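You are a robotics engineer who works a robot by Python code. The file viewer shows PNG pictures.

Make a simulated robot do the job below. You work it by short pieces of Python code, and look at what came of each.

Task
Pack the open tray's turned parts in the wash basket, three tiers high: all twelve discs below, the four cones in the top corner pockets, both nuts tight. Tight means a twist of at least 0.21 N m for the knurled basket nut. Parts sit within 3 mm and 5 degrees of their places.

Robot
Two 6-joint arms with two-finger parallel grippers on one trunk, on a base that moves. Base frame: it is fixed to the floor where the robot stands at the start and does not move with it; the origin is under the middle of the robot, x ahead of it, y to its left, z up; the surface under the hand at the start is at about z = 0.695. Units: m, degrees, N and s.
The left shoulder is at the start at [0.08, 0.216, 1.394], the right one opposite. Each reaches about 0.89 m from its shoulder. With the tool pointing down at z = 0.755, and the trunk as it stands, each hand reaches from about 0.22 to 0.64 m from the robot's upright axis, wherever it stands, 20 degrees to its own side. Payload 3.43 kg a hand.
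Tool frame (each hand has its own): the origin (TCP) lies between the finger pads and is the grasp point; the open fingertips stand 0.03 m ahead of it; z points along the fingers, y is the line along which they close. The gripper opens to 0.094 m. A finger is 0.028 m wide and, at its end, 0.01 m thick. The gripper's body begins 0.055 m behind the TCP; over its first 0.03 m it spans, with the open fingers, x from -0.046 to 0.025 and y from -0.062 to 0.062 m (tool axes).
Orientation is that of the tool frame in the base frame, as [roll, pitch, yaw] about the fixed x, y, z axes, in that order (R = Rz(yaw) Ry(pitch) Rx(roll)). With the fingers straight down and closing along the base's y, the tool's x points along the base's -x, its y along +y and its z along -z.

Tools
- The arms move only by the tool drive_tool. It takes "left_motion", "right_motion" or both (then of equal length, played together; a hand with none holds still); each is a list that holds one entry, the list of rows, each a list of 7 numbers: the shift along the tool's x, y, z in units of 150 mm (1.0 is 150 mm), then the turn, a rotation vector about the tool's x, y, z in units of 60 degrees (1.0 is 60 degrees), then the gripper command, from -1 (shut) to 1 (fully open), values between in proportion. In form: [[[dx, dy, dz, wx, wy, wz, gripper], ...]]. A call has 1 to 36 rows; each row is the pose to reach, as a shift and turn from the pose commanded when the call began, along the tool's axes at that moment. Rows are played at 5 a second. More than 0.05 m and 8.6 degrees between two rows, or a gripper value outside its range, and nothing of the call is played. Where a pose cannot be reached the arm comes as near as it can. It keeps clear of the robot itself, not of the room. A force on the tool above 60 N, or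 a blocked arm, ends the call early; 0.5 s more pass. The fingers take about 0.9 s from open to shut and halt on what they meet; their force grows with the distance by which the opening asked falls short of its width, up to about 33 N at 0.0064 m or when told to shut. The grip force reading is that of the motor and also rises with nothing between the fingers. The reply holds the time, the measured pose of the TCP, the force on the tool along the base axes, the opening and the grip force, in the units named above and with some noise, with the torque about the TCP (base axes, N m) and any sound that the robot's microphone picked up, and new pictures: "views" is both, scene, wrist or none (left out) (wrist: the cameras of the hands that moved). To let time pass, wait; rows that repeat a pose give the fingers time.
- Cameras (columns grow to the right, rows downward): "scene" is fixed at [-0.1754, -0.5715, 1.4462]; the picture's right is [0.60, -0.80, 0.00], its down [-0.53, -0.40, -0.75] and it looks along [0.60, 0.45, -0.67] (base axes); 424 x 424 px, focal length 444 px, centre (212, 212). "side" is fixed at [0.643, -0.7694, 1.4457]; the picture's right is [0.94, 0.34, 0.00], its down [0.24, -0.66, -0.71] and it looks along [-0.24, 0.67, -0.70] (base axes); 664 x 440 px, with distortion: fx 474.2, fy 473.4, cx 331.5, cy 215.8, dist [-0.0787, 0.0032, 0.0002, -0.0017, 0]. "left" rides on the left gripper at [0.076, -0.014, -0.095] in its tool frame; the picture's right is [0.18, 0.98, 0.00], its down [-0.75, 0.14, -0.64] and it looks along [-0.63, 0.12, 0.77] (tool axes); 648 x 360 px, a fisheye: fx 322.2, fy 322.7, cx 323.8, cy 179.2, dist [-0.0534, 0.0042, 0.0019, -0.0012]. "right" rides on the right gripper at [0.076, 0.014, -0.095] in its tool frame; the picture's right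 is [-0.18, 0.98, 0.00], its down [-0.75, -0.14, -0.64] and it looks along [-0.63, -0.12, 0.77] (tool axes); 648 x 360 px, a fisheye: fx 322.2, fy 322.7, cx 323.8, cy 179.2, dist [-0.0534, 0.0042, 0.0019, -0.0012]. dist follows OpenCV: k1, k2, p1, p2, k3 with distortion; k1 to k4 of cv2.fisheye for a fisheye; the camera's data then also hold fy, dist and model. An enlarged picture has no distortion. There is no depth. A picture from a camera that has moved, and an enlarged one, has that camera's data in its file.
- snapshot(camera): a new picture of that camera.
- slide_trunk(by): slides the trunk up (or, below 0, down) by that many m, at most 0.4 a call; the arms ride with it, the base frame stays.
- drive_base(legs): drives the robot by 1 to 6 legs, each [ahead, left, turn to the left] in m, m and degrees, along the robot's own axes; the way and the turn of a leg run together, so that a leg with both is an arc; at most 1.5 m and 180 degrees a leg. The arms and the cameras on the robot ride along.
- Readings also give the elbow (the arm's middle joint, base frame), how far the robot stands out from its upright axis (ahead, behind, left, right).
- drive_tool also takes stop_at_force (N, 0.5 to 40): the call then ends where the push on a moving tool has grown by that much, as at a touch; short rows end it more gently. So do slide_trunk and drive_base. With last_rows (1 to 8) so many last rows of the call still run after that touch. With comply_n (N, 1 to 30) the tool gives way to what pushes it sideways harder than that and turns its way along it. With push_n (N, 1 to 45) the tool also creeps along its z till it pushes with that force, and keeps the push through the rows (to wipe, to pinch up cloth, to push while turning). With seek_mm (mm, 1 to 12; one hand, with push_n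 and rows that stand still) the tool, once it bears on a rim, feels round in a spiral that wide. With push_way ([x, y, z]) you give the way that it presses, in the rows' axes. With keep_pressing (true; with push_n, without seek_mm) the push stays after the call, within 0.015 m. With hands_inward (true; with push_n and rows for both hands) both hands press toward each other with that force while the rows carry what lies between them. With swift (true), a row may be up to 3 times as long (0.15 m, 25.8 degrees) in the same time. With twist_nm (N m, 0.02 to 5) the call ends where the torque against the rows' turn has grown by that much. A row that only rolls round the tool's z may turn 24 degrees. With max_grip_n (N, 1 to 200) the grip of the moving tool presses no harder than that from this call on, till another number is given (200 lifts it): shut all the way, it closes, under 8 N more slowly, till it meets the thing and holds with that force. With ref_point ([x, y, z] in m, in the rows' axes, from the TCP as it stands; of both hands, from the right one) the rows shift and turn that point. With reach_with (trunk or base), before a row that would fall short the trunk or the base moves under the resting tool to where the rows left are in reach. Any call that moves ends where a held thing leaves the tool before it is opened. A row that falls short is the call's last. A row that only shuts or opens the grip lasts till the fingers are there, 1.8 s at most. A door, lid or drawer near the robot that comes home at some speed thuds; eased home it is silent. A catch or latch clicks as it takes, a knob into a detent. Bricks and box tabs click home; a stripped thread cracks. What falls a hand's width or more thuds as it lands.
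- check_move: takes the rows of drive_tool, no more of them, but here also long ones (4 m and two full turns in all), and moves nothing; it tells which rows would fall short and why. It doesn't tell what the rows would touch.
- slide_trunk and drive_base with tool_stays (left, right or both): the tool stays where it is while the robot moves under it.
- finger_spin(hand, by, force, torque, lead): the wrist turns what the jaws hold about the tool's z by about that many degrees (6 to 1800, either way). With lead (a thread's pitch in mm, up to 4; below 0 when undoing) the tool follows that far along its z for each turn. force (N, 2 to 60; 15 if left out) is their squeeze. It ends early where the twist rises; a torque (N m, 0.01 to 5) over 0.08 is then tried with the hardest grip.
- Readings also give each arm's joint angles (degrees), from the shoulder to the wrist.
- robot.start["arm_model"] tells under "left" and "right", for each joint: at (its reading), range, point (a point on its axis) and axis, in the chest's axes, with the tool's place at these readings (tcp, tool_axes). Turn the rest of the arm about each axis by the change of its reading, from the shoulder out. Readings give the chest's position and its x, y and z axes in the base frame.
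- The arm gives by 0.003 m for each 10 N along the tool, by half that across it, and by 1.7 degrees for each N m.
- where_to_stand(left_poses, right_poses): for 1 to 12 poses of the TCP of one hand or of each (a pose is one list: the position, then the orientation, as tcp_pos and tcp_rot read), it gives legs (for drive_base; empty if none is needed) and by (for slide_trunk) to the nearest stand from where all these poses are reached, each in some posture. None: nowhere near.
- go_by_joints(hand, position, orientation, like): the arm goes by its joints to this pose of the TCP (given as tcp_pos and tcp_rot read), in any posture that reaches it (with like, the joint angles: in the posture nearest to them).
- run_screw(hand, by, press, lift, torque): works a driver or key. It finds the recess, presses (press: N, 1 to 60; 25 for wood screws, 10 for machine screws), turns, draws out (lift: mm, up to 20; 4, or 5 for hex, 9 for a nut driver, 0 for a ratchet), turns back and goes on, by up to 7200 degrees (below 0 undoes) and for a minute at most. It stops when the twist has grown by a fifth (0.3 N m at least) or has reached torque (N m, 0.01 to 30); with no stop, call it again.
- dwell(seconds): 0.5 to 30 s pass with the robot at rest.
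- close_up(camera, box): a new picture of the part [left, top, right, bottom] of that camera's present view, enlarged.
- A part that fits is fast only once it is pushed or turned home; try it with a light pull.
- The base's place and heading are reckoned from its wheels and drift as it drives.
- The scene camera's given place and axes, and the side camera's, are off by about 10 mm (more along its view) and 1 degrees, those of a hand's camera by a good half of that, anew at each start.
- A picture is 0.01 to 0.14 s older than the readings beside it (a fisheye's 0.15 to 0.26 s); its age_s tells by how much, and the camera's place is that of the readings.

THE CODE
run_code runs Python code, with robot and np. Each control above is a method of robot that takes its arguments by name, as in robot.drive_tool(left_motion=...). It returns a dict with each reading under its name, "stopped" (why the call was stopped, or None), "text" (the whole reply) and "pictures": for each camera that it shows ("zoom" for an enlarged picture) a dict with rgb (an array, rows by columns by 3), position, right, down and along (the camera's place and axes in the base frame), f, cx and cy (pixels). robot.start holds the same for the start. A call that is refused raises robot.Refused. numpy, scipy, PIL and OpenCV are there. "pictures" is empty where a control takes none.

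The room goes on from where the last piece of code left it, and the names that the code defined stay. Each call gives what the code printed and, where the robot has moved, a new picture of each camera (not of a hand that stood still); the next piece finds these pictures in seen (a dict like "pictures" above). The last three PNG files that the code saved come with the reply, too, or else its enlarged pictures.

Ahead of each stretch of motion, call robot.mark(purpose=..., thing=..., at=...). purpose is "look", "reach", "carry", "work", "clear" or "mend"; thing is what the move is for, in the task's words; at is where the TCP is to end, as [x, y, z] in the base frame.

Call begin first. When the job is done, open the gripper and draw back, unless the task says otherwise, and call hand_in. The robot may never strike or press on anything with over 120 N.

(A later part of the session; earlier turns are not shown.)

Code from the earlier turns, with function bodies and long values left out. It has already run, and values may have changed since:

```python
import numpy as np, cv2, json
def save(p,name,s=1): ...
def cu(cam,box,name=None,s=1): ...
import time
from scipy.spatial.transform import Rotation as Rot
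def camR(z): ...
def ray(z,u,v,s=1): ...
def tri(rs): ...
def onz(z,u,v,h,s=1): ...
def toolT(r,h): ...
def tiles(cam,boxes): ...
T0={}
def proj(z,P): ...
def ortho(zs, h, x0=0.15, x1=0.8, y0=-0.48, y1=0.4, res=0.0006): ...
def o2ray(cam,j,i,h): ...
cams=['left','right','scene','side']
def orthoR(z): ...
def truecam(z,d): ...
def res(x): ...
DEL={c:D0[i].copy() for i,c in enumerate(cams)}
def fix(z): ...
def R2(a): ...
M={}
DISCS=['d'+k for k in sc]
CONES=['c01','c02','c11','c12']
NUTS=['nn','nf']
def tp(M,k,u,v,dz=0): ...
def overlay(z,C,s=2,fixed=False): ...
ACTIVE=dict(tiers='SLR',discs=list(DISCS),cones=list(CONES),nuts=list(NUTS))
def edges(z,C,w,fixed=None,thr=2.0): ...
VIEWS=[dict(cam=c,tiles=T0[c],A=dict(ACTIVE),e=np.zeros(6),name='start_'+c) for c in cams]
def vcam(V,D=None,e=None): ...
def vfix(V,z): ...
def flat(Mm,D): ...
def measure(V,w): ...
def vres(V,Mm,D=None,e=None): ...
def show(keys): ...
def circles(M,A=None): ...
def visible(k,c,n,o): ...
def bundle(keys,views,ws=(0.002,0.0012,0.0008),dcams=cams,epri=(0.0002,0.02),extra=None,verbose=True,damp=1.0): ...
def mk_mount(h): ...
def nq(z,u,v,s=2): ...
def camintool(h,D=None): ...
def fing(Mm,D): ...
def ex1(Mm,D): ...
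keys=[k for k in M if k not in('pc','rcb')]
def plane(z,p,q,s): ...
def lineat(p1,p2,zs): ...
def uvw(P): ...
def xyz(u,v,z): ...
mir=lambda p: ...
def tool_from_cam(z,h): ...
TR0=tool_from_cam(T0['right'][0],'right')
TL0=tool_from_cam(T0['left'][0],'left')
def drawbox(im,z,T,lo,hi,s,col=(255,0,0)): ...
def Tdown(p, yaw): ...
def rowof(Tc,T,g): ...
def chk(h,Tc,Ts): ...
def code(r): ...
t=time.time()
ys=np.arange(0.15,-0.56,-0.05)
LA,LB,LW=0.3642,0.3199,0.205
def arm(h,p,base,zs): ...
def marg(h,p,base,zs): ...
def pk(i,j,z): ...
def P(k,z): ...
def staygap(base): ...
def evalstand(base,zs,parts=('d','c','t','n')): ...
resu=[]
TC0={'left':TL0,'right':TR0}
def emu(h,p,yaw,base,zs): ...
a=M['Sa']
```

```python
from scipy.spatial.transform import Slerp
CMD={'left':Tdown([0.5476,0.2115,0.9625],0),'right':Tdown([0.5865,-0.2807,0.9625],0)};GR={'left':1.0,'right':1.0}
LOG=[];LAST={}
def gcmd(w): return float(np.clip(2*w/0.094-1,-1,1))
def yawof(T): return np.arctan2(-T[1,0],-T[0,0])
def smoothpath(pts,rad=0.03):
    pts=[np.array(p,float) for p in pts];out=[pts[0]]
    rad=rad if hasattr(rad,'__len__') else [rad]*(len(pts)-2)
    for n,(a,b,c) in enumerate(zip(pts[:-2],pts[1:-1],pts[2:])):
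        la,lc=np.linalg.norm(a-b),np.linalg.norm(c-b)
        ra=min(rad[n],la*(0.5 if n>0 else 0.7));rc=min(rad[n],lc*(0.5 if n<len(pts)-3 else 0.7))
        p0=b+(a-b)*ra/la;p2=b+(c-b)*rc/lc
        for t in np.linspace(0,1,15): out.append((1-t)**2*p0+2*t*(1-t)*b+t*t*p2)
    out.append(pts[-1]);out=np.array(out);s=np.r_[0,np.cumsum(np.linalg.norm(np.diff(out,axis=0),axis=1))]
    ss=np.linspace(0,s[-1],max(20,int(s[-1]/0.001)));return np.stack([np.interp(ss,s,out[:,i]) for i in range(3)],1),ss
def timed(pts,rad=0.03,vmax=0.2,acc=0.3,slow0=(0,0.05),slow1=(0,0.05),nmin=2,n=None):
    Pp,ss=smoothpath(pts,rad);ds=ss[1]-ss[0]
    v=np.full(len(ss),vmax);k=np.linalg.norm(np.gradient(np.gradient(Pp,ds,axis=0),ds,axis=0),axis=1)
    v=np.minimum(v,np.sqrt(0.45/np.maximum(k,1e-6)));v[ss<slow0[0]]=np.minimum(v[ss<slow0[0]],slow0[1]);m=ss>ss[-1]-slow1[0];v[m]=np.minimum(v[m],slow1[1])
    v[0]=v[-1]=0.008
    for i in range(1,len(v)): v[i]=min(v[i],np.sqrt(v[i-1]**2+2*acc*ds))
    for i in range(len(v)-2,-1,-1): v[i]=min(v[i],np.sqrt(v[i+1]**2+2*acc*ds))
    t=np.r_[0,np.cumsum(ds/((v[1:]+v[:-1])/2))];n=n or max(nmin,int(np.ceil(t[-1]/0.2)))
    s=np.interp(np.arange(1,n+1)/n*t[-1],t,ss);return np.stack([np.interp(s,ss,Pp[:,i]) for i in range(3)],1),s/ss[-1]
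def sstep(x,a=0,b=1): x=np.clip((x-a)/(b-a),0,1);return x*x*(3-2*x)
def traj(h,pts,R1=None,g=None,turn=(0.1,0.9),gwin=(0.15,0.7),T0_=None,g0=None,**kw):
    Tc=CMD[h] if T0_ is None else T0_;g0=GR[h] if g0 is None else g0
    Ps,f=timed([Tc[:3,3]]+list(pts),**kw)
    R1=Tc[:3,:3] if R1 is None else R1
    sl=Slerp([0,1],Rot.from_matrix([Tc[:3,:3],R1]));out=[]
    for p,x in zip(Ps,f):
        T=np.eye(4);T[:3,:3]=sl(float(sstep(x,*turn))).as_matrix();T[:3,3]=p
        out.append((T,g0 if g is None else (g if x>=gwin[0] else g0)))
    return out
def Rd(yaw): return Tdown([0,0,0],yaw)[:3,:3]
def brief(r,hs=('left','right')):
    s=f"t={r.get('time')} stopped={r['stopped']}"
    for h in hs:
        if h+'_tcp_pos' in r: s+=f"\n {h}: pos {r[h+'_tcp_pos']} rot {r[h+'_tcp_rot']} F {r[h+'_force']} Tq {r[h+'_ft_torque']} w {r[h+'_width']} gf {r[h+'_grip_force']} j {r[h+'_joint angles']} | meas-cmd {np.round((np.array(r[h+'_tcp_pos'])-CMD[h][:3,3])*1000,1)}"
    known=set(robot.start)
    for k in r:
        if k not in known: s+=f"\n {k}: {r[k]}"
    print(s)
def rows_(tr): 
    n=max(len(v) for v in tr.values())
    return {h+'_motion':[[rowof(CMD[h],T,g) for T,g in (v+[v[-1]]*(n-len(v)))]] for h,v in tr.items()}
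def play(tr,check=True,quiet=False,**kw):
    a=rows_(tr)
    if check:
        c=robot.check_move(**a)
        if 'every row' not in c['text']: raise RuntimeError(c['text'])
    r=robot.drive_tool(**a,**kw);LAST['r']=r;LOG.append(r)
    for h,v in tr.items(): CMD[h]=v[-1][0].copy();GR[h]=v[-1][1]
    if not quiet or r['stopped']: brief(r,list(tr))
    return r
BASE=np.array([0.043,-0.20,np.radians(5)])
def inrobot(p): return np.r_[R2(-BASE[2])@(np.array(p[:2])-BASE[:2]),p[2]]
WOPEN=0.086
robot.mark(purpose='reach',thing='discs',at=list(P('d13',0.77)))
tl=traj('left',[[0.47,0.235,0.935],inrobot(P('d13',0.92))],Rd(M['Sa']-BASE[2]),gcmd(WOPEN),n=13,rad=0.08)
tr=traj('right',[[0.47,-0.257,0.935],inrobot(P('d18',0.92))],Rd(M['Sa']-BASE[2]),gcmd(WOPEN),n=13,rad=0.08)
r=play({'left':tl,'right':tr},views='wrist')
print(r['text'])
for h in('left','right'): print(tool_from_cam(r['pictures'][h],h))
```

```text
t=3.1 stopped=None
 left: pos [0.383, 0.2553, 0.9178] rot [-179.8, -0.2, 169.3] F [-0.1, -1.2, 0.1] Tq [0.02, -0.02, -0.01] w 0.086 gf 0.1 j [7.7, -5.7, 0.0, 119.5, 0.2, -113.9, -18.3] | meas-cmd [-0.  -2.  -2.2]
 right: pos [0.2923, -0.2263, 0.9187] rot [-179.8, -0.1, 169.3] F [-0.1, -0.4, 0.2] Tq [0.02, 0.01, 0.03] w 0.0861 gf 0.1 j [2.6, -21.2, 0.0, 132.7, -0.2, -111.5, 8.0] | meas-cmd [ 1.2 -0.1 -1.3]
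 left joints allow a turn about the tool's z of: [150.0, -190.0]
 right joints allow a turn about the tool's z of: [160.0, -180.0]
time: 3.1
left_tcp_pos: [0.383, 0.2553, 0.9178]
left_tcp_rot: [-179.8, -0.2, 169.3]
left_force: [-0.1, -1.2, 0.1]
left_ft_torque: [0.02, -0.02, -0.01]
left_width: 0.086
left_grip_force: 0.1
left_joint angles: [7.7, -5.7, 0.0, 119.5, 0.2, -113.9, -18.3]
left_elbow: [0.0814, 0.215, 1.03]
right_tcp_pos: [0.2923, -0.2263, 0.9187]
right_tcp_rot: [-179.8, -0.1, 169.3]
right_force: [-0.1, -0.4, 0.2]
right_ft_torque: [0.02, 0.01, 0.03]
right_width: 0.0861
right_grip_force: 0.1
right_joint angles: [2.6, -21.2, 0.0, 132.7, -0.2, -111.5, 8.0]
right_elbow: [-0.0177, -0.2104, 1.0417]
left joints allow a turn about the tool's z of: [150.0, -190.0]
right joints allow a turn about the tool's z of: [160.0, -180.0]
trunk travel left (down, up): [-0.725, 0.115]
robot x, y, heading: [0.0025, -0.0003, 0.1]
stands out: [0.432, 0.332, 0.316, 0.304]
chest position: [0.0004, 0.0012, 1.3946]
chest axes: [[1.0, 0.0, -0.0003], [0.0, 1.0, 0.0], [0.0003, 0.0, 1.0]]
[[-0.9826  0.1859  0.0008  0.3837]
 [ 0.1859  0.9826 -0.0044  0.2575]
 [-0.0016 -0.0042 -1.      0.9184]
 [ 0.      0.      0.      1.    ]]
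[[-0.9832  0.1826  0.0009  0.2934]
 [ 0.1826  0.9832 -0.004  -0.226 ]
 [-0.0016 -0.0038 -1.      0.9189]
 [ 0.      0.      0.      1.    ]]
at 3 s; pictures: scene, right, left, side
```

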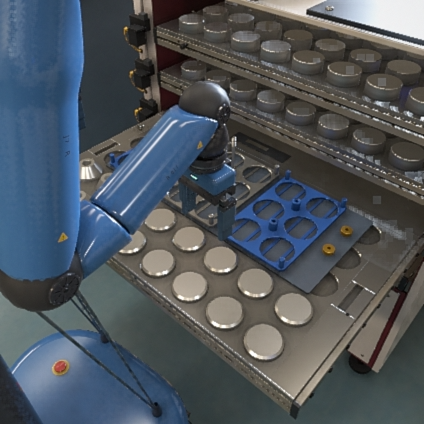

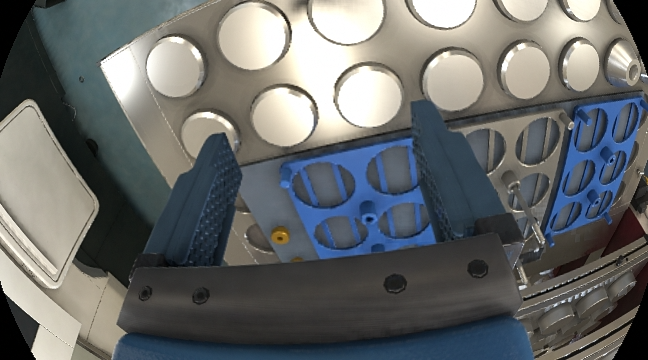

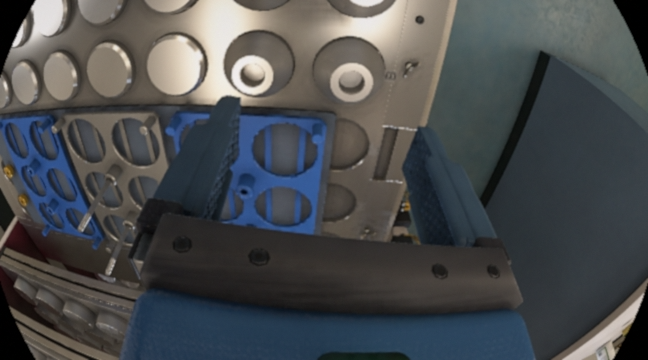

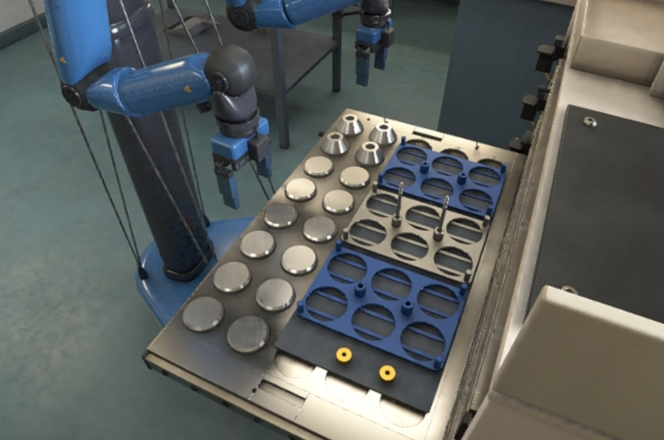

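```python
HB={'right':[[110,0,290,150],[240,0,420,150],[380,0,560,150],[230,100,440,270],[470,0,648,230]],
    'left':[[90,0,270,150],[230,0,420,150],[380,0,560,150],[210,100,420,250],[0,0,180,230]]}
def gripmask(z,h,w,held=None):
    H,W=z['rgb'].shape[:2];o,R=camintool(h);m=np.zeros((H,W),np.uint8);import itertools
    bx=[((-0.025,-0.064,-0.09),(0.0245,0.064,-0.053))]
    for s in(-1,1):
        bx.append(((-0.0155,s*(w/2-0.001),0.008),(0.0155,s*(w/2+0.011),0.0312)));bx.append(((-0.017,s*(w/2-0.0035),-0.056),(0.017,s*(w/2+0.017),0.014)))
    sets=[np.array(list(itertools.product(*zip(lo,hi)))) for lo,hi in bx]
    if held is not None: sets.append(held)
    for c in sets:
        q=(c-o)@R.T;uv=np.c_[z['f']*q[:,0]/q[:,2]+z['cx'],z['f']*q[:,1]/q[:,2]+z['cy']]
        cv2.fillConvexPoly(m,cv2.convexHull(uv.astype(np.int32)),1)
    return cv2.dilate(m,np.ones((7,7),np.uint8))==0
def handview(h,name,A=None,boxes=None,held=None,w=None):
    ts=tiles(h,boxes or HB[h]);w=w or LAST['r'][h+'_width']
    for z in ts: z['mask']=gripmask(z,h,w,held)
    A=A or {k:(list(v) if not isinstance(v,str) else v) for k,v in ACTIVE.items()}
    return dict(cam=h,tiles=ts,A=A,e=np.zeros(6),name=name)
for V in VIEWS:
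    if V['cam'] in('left','right'):
        for z in V['tiles']: z['mask']=gripmask(z,V['cam'],0.094)
V1={h:handview(h,'h1'+h) for h in('left','right')}
Vs=dict(cam='side',tiles=tiles('side',[[x,y,x+166,y+110] for x in (260,360) for y in (100,180)]),A=dict(ACTIVE),e=np.zeros(6),name='side1')
VIEWS+=[V1['left'],V1['right'],Vs]
for V in VIEWS[-3:]: measure(V,0.002);print(V['name'],len(V['ci']),np.median(abs(vres(V,M))))
sdv,sdc=bundle(keys,VIEWS,ws=(0.0015,0.0008,0.0005),extra=ex1,epri=(0.0004,0.05))
show(keys);print(fing(M,DEL).round(1))
for c in cams: print(c,DEL[c][:3]*1000,np.degrees(DEL[c][3:]),sdc[c]*1000)
for V in VIEWS: print(V['name'],V['e'][:3]*1000,np.degrees(V['e'][3:]))
print({k:round(sdv[k]*1000,2) for k in ('Sx','Sy','Sz','Sa','d13x','d13y','d18x','d18y')})
def vshow(V,i,name,s=2):
    z=V['tiles'][i];im=overlay(vfix(V,z),circles(M,V['A']),s,True);save(im,name)
vshow(V1['right'],1,'a.png');vshow(V1['left'],1,'b.png');vshow(Vs,2,'c.png')
```

```text
h1left 2417 1.1472423083453134
h1right 2785 1.1476287368401645
side1 3183 0.1886385031779133
0.0015 26393 median px 0.303 prior 44.3
0.0008 26766 median px 0.251 prior 41.8
0.0005 26564 median px 0.251 prior 42.6
Sx 587.55, Sy -51.55, Sz 709.39, Sa -100.52, Lx 608.05, Ly 152.57, Lz 709.34, La -100.38, Rx 566.90, Ry -255.57, Rz 709.32, Ra -100.34, px 95.03, py 95.07, rp 40.03, hh 24.93, rh 9.50, rhi 6.27, qx 132.03, qy 84.03, hq 24.31, rq 5.85, rodz 120.97, rodr 2.95, rdt 33.98, rd 37.99, dch 4.12, rct 21.05, rc 37.99, cch 28.13, rn 13.07, rni 4.26, d13x 402.40, d13y 89.16, d13z 705.39, d14x 392.63, d14y -8.62, d14z 705.40, d15x 382.70, d15y -106.41, d15z 705.39, d16x 373.22, d16y -203.77, d16z 705.38, d17x 363.50, d17y -301.43, d17z 705.39, d18x 353.15, d18y -398.98, d18z 705.41, d03x 302.67, d03y 98.45, d03z 705.41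, d04x 293.34, d04y 1.12, d04z 705.40, d05x 283.75, d05y -96.57, d05z 705.40, d06x 273.28, d06y -193.59, d06z 705.40, d07x 264.01, d07y -291.44, d07z 705.40, d08x 253.55, d08y -389.05, d08z 705.42, c01x 322.51, c01y 293.79, c01z 728.48, c02x 312.80, c02y 196.38, c02z 728.46, c11x 422.27, c11y 283.61, c11z 728.44, c12x 412.02, c12y 186.15, c12z 728.42, nnx 533.46, nny -387.88, nnz 715.21, nfx 613.10, nfy -395.93, nfz 715.23, pt 6.60, rpo 40.48, wf 13.61, zf 29.92, yf 47.23
[-0.9 -0.   0.4 -0.2  0.   0.1 -0.7  0.7  0.7 -0.2  0.  -0.6  0.3  0.4  0.5  0.2 -0.2  0.4  0.3]
left [-3.7853  1.3237 -9.5078] [-0.1464 -0.4665 -0.4195] [0.1956 0.3829 1.0974 0.7152 0.8299 0.8694]
right [ 3.0005 -2.6981 -3.23  ] [-0.0286  0.3062  0.2103] [0.1946 0.3734 1.1084 0.6873 0.8282 0.8657]
scene [10.5704  0.5879 -3.8917] [ 0.5902 -0.3596 -0.4965] [0.9865 0.7603 1.0404 0.3629 0.7115 0.5874]
side [  1.3051   0.7978 -16.8997] [ 0.2204 -0.1916  0.0058] [0.9232 1.0475 0.9087 0.263  0.6378 0.6192]
start_left [-0.6266  0.3811  0.5012] [-0.0033  0.0491 -0.0095]
start_right [0.3799 0.2565 0.2442] [-0.0127 -0.0191  0.042 ]
start_scene [0. 0. 0.] [0. 0. 0.]
start_side [0. 0. 0.] [0. 0. 0.]
h1left [-0.1963 -0.3179 -0.5795] [ 0.0021 -0.0228  0.0171]
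h1right [ 0.2304 -0.5987 -0.3432] [ 0.0002 -0.0017 -0.0357]
side1 [0. 0. 0.] [0. 0. 0.]
{'Sx': np.float64(0.7), 'Sy': np.float64(0.27), 'Sz': np.float64(1.16), 'Sa': np.float64(0.89), 'd13x': np.float64(0.6), 'd13y': np.float64(0.27), 'd18x': np.float64(0.7), 'd18y': np.float64(0.49)}
at 3 s; pictures: a.png, b.png, c.png
```

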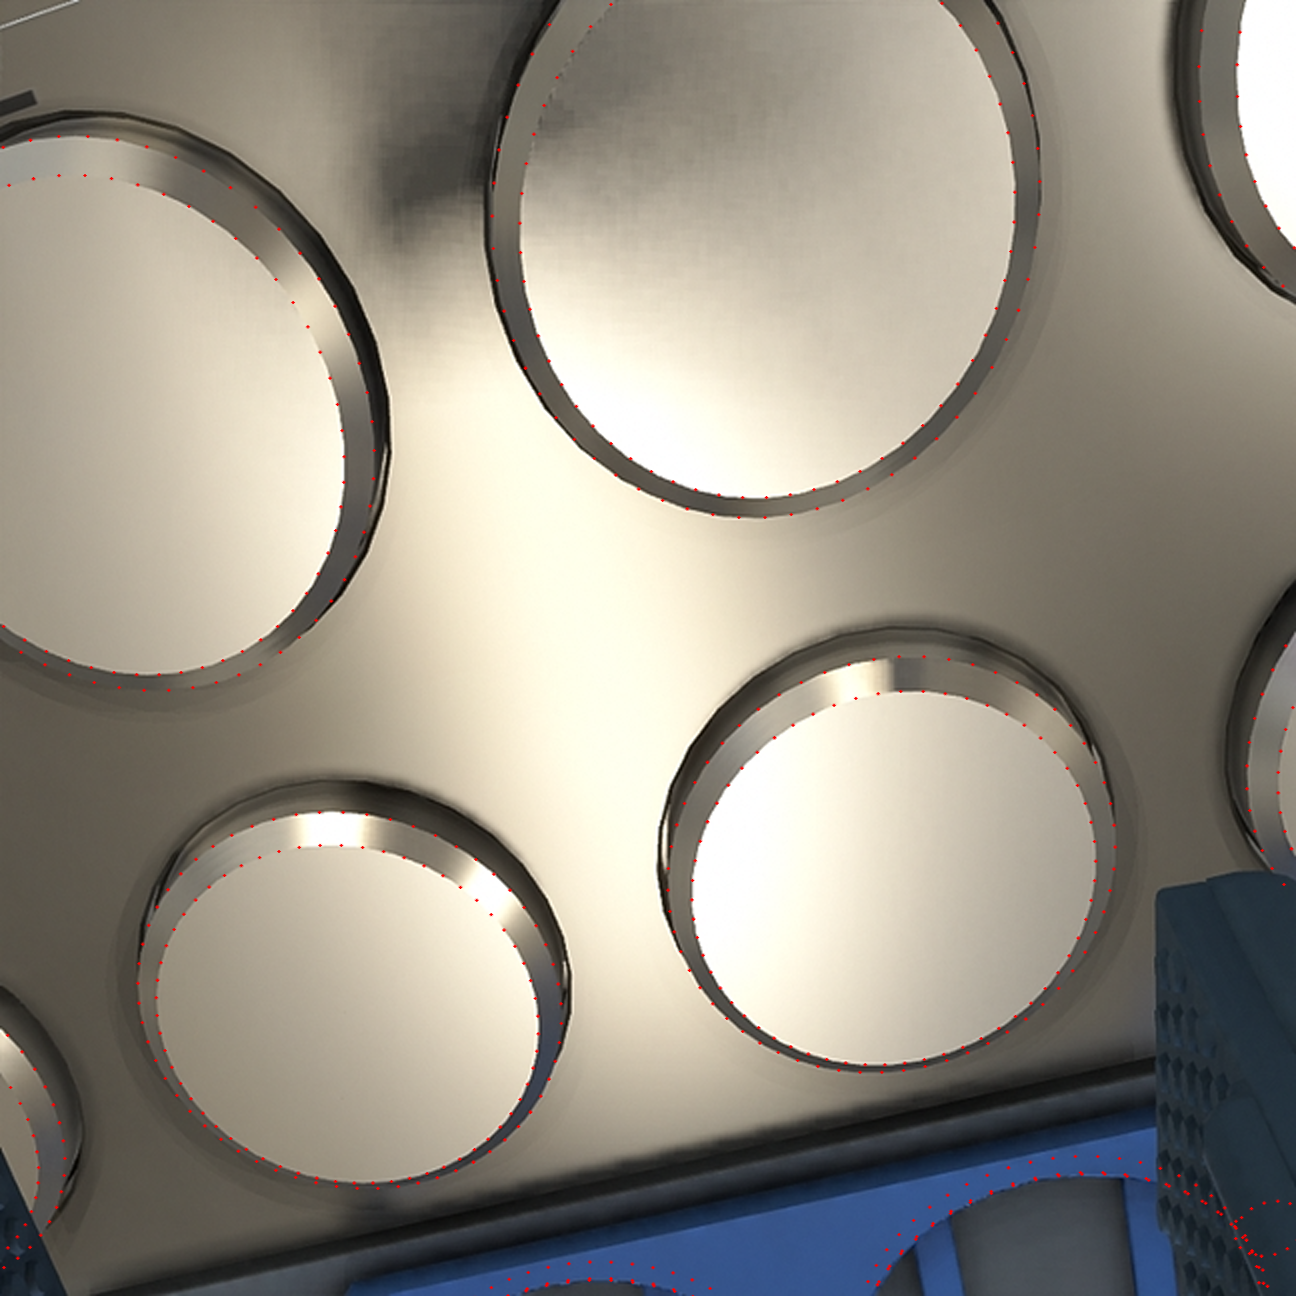

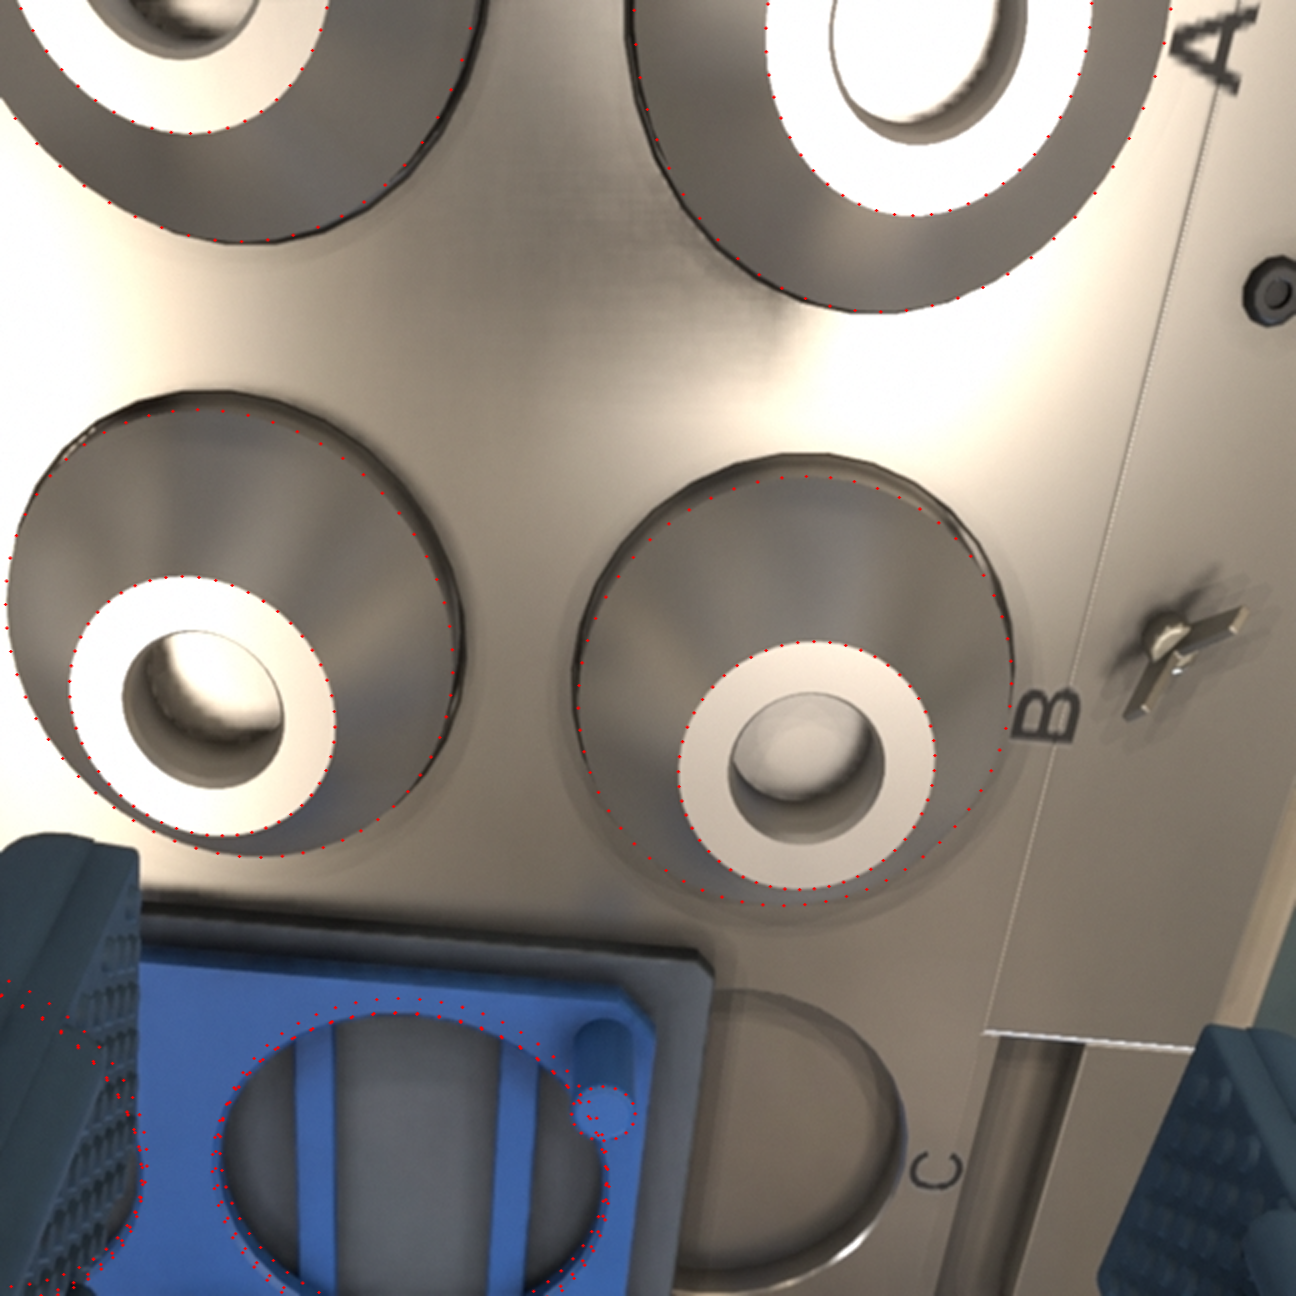

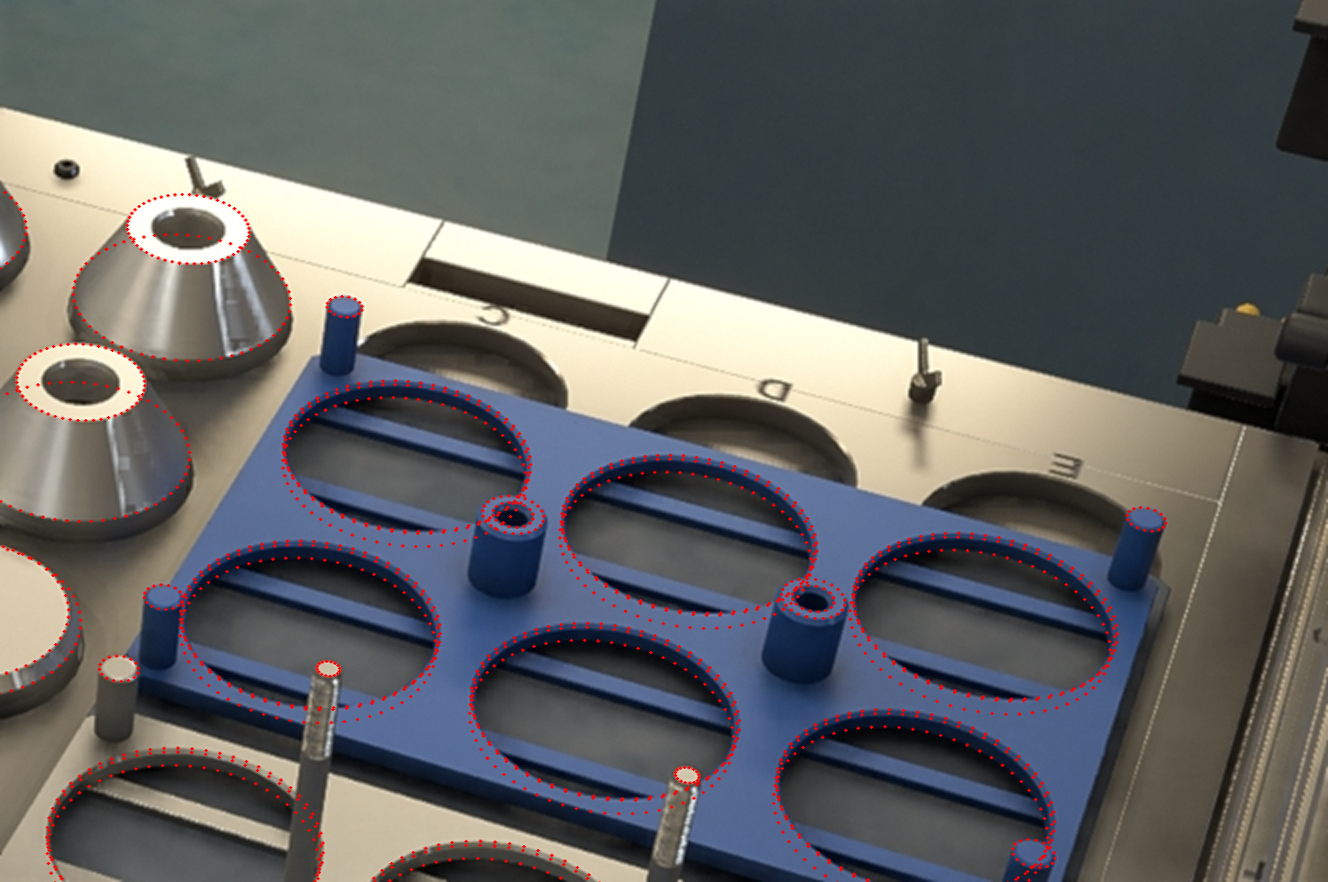

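```python
zl=vfix(V1['left'],V1['left']['tiles'][1]);zs_=vfix(Vs,Vs['tiles'][2]);zsc=fix(T0['scene'][0])
print('slot corner',tri([ray(zl,985,1032,2),ray(zs_,408,285,2),ray(zsc,780,535,3)]))
print('mat corner',tri([ray(zl,713,972,2),ray(zsc,884,632,3)]))
print('tier corner',tri([ray(zl,652,1028,2),ray(zs_,313,356,2),ray(zsc,932,597,3)]))
q1=cu('side',[405,130,465,170]);q1['cam']='side'
q2=cu('side',[325,335,405,390]);q2['cam']='side'
q3=cu('scene',[290,215,370,295]);q3['cam']='scene'
def ring(im,z,c,r,s,col=(255,0,0),n=48):
    t=np.linspace(0,2*np.pi,n,endpoint=False);uv,d=proj(z,np.c_[c[0]+r*np.cos(t),c[1]+r*np.sin(t),np.full(n,c[2])])
    for u,v in uv: cv2.circle(im,(int(round(((u+.5)*s-.5)*8)),int(round(((v+.5)*s-.5)*8))),8,col,-1,cv2.LINE_AA,3)
def up(z,s,gam=1): return (255*(cv2.resize(z['rgb'],None,fx=s,fy=s,interpolation=cv2.INTER_CUBIC)/255.)**gam).astype(np.uint8)
c11=np.array([M['c11x'],M['c11y']]);ex=R2(M['Sa'])@[1,0]
im=up(q1,2,0.7)
for k in (1,2,3):
    c=c11+ex*0.1*k;ring(im,fix(q1),[*c,0.6945],0.040,2);ring(im,fix(q1),[*c,0.6845],0.039,2,(0,255,0))
save(im,'a.png')
im=up(q2,2,0.7)
for k in NUTS:
    ring(im,fix(q2),P(k,M[k+'z']),0.013,2);ring(im,fix(q2),P(k,M[k+'z']-0.015),0.0135,2,(0,255,0))
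save(im,'b.png')
im=up(q3,3,0.7)
for k in NUTS:
    ring(im,fix(q3),P(k,M[k+'z']),0.013,3);ring(im,fix(q3),P(k,M[k+'z']-0.015),0.0135,3,(0,255,0))
save(im,'c.png')
```

```text
slot corner (array([0.4936, 0.3273, 0.6919]), [np.float64(0.8), np.float64(1.2), np.float64(0.5)])
mat corner (array([0.4769, 0.2709, 0.6954]), [np.float64(0.0), np.float64(0.0)])
tier corner (array([0.4793, 0.2561, 0.7093]), [np.float64(3.1), np.float64(4.1), np.float64(2.2)])
at 3 s; pictures: a.png, b.png, c.png
```

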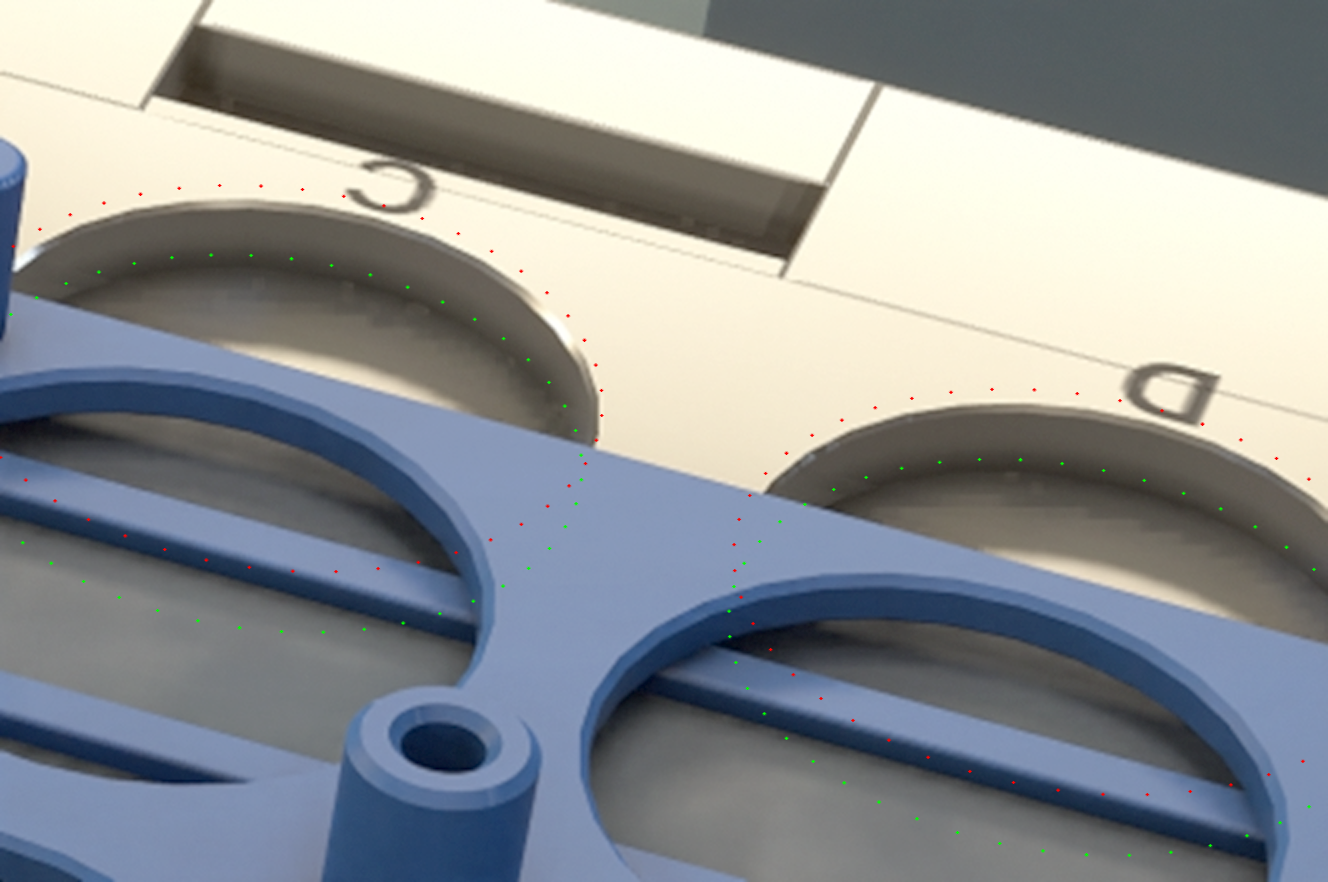

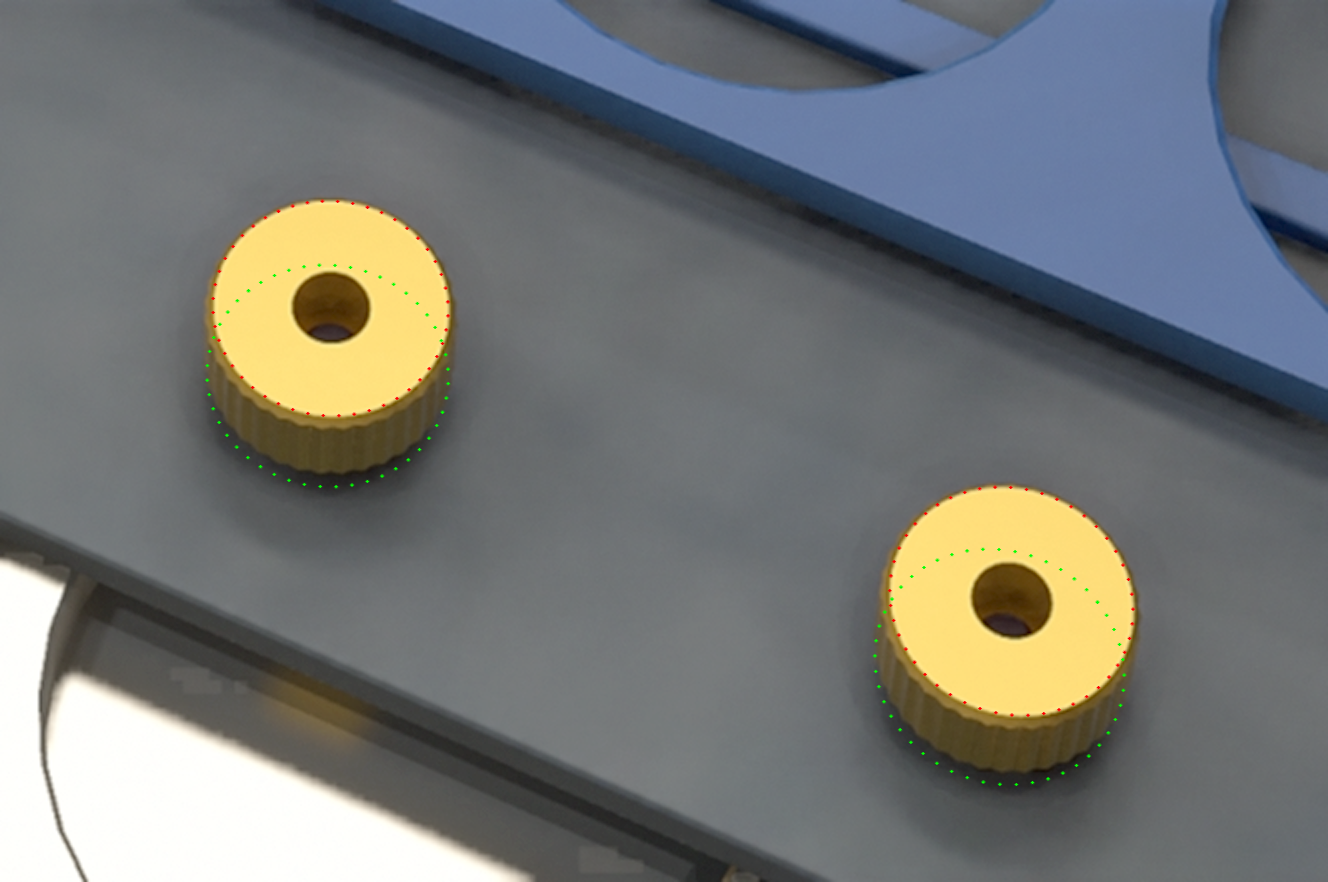

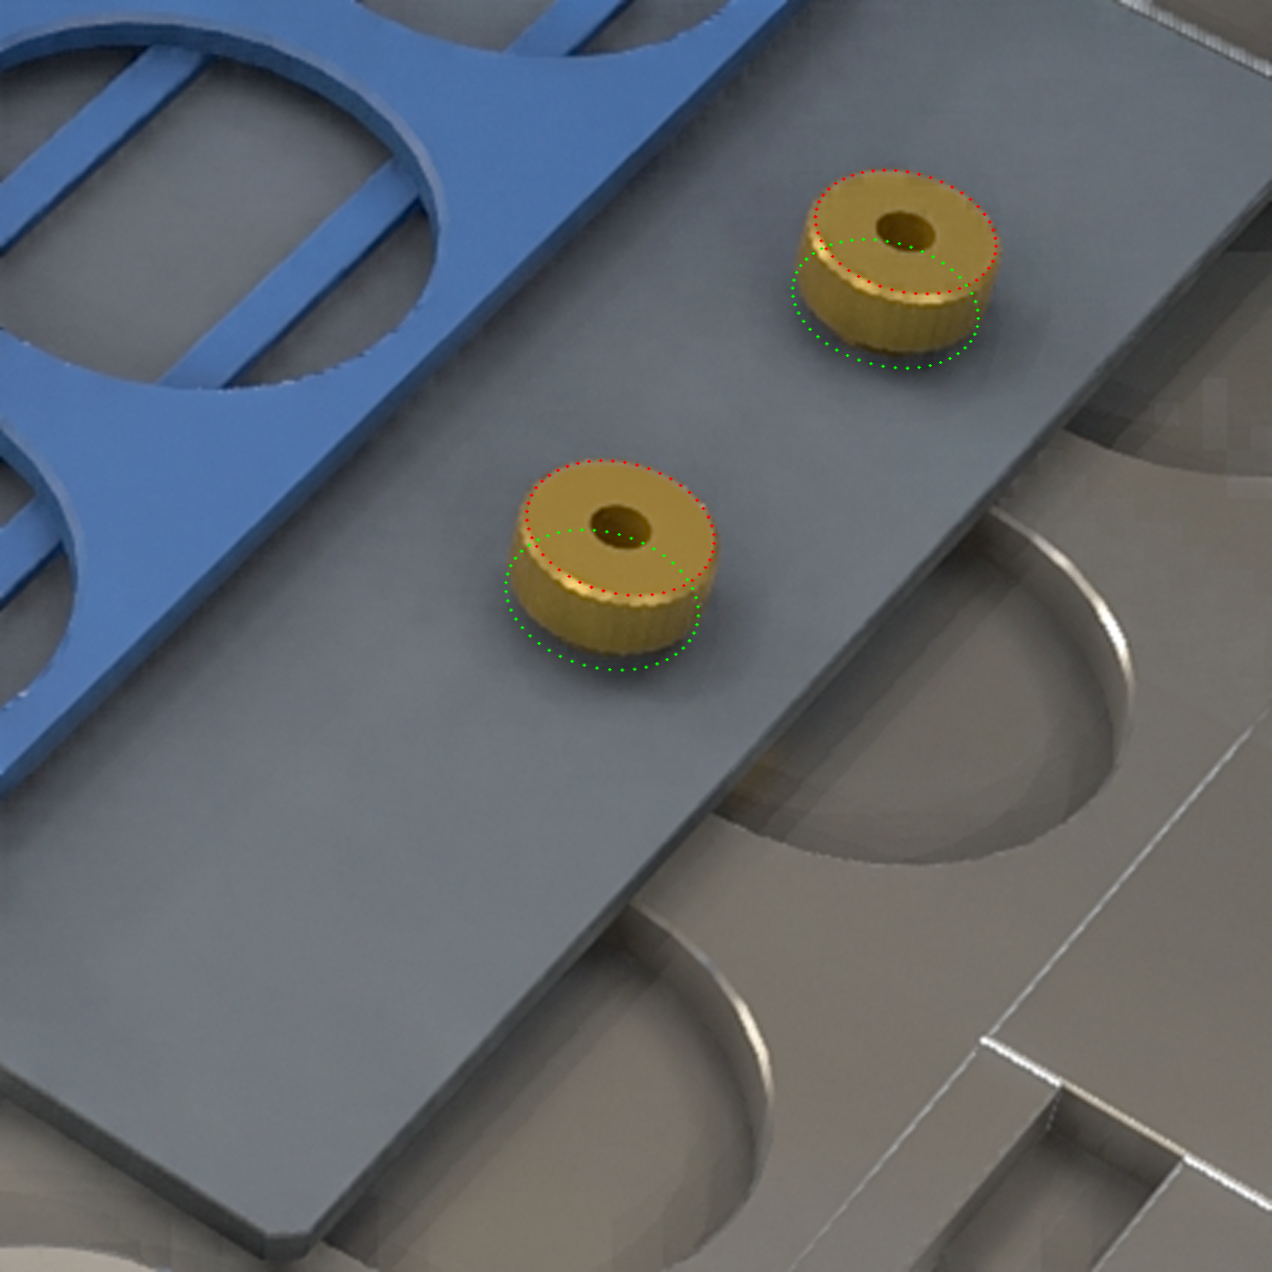

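```python
ZT=0.692
robot.mark(purpose='reach',thing='discs',at=list(P('d13',0.92)))
rb0=LAST['r']['robot x, y, heading']
r=robot.drive_base(legs=[[0.035,-0.2015,5.0]]);LAST['r']=r;LOG.append(r);print(r['text'])
```

```text
time: 5.3
left_tcp_pos: [0.4033, 0.0754, 0.9188]
left_tcp_rot: [-179.8, -0.1, 173.9]
left_force: [0.5, 0.0, 0.7]
left_ft_torque: [0.02, -0.02, 0.02]
left_width: 0.086
left_grip_force: 0.0
left_joint angles: [7.7, -5.8, 0.0, 119.5, 0.2, -113.9, -18.3]
left_elbow: [0.1034, 0.0136, 1.029]
right_tcp_pos: [0.3522, -0.4123, 0.9179]
right_tcp_rot: [-179.9, -0.1, 173.9]
right_force: [-0.1, 0.9, -0.4]
right_ft_torque: [-0.02, 0.0, 0.0]
right_width: 0.0861
right_grip_force: 0.1
right_joint angles: [2.6, -21.3, 0.0, 132.7, -0.2, -111.4, 7.9]
right_elbow: [0.0428, -0.4207, 1.0408]
trunk travel left (down, up): [-0.725, 0.115]
robot x, y, heading: [0.0433, -0.2085, 4.7]
stands out: [0.431, 0.367, 0.331, 0.347]
chest position: [0.0434, -0.2111, 1.3939]
chest axes: [[0.9969, 0.0788, -0.0004], [-0.0788, 0.9969, 0.0019], [0.0006, -0.0019, 1.0]]
at 5 s; pictures: scene, right, left, side
```

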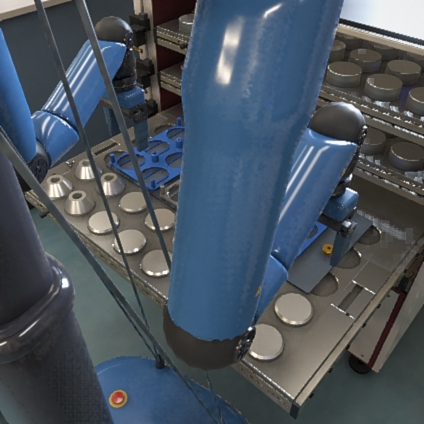

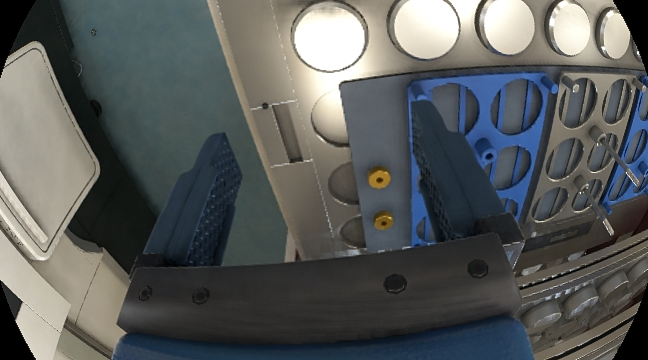

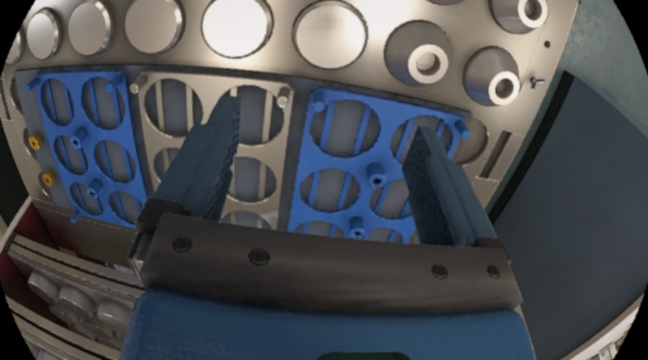

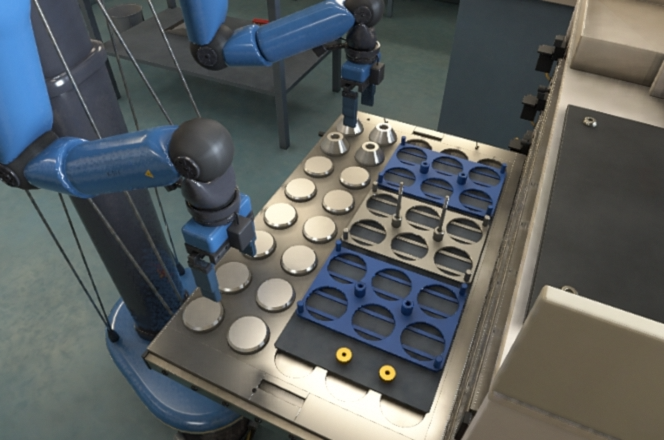

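```python
V2={h:handview(h,'h2'+h) for h in('left','right')}
def locate(V,ws=(0.008,0.004,0.002,0.001,0.0006),pri=(0.01,1.0)):
    V['epri']=pri
    bundle([],[V],ws=ws,dcams=[],verbose=False)
    r=vres(V,M);o,R=vcam(V);z=V['tiles'][0];h=V['cam'];oc,Rc=camintool(h)
    T=np.eye(4);T[:3,:3]=R.T@Rc;T[:3,3]=o-T[:3,:3]@oc
    Tn=tool_from_cam(z,h);del V['epri']
    return T,Tn,np.median(abs(r)),len(r)
for h in V2:
    T,Tn,m,n=locate(V2[h]);print(h,m,n,'true',T[:3,3],'read',Tn[:3,3],'d mm',(T[:3,3]-Tn[:3,3])*1000,'rot deg',np.degrees(Rot.from_matrix(T[:3,:3]@Tn[:3,:3].T).as_rotvec()))
vshow(V2['right'],2,'a.png');vshow(V2['left'],1,'b.png')
```

```text
left 0.31198451812911576 2725 true [0.4051 0.0836 0.918 ] read [0.4052 0.0767 0.9201] d mm [-0.0437  6.8849 -2.1249] rot deg [-0.1737 -0.0286 -0.2075]
right 0.5747013433103597 2245 true [ 0.3533 -0.4031  0.9196] read [ 0.3531 -0.4121  0.9171] d mm [0.1891 8.9482 2.5073] rot deg [-0.4763  0.3631 -0.1618]
at 5 s; pictures: a.png, b.png
```

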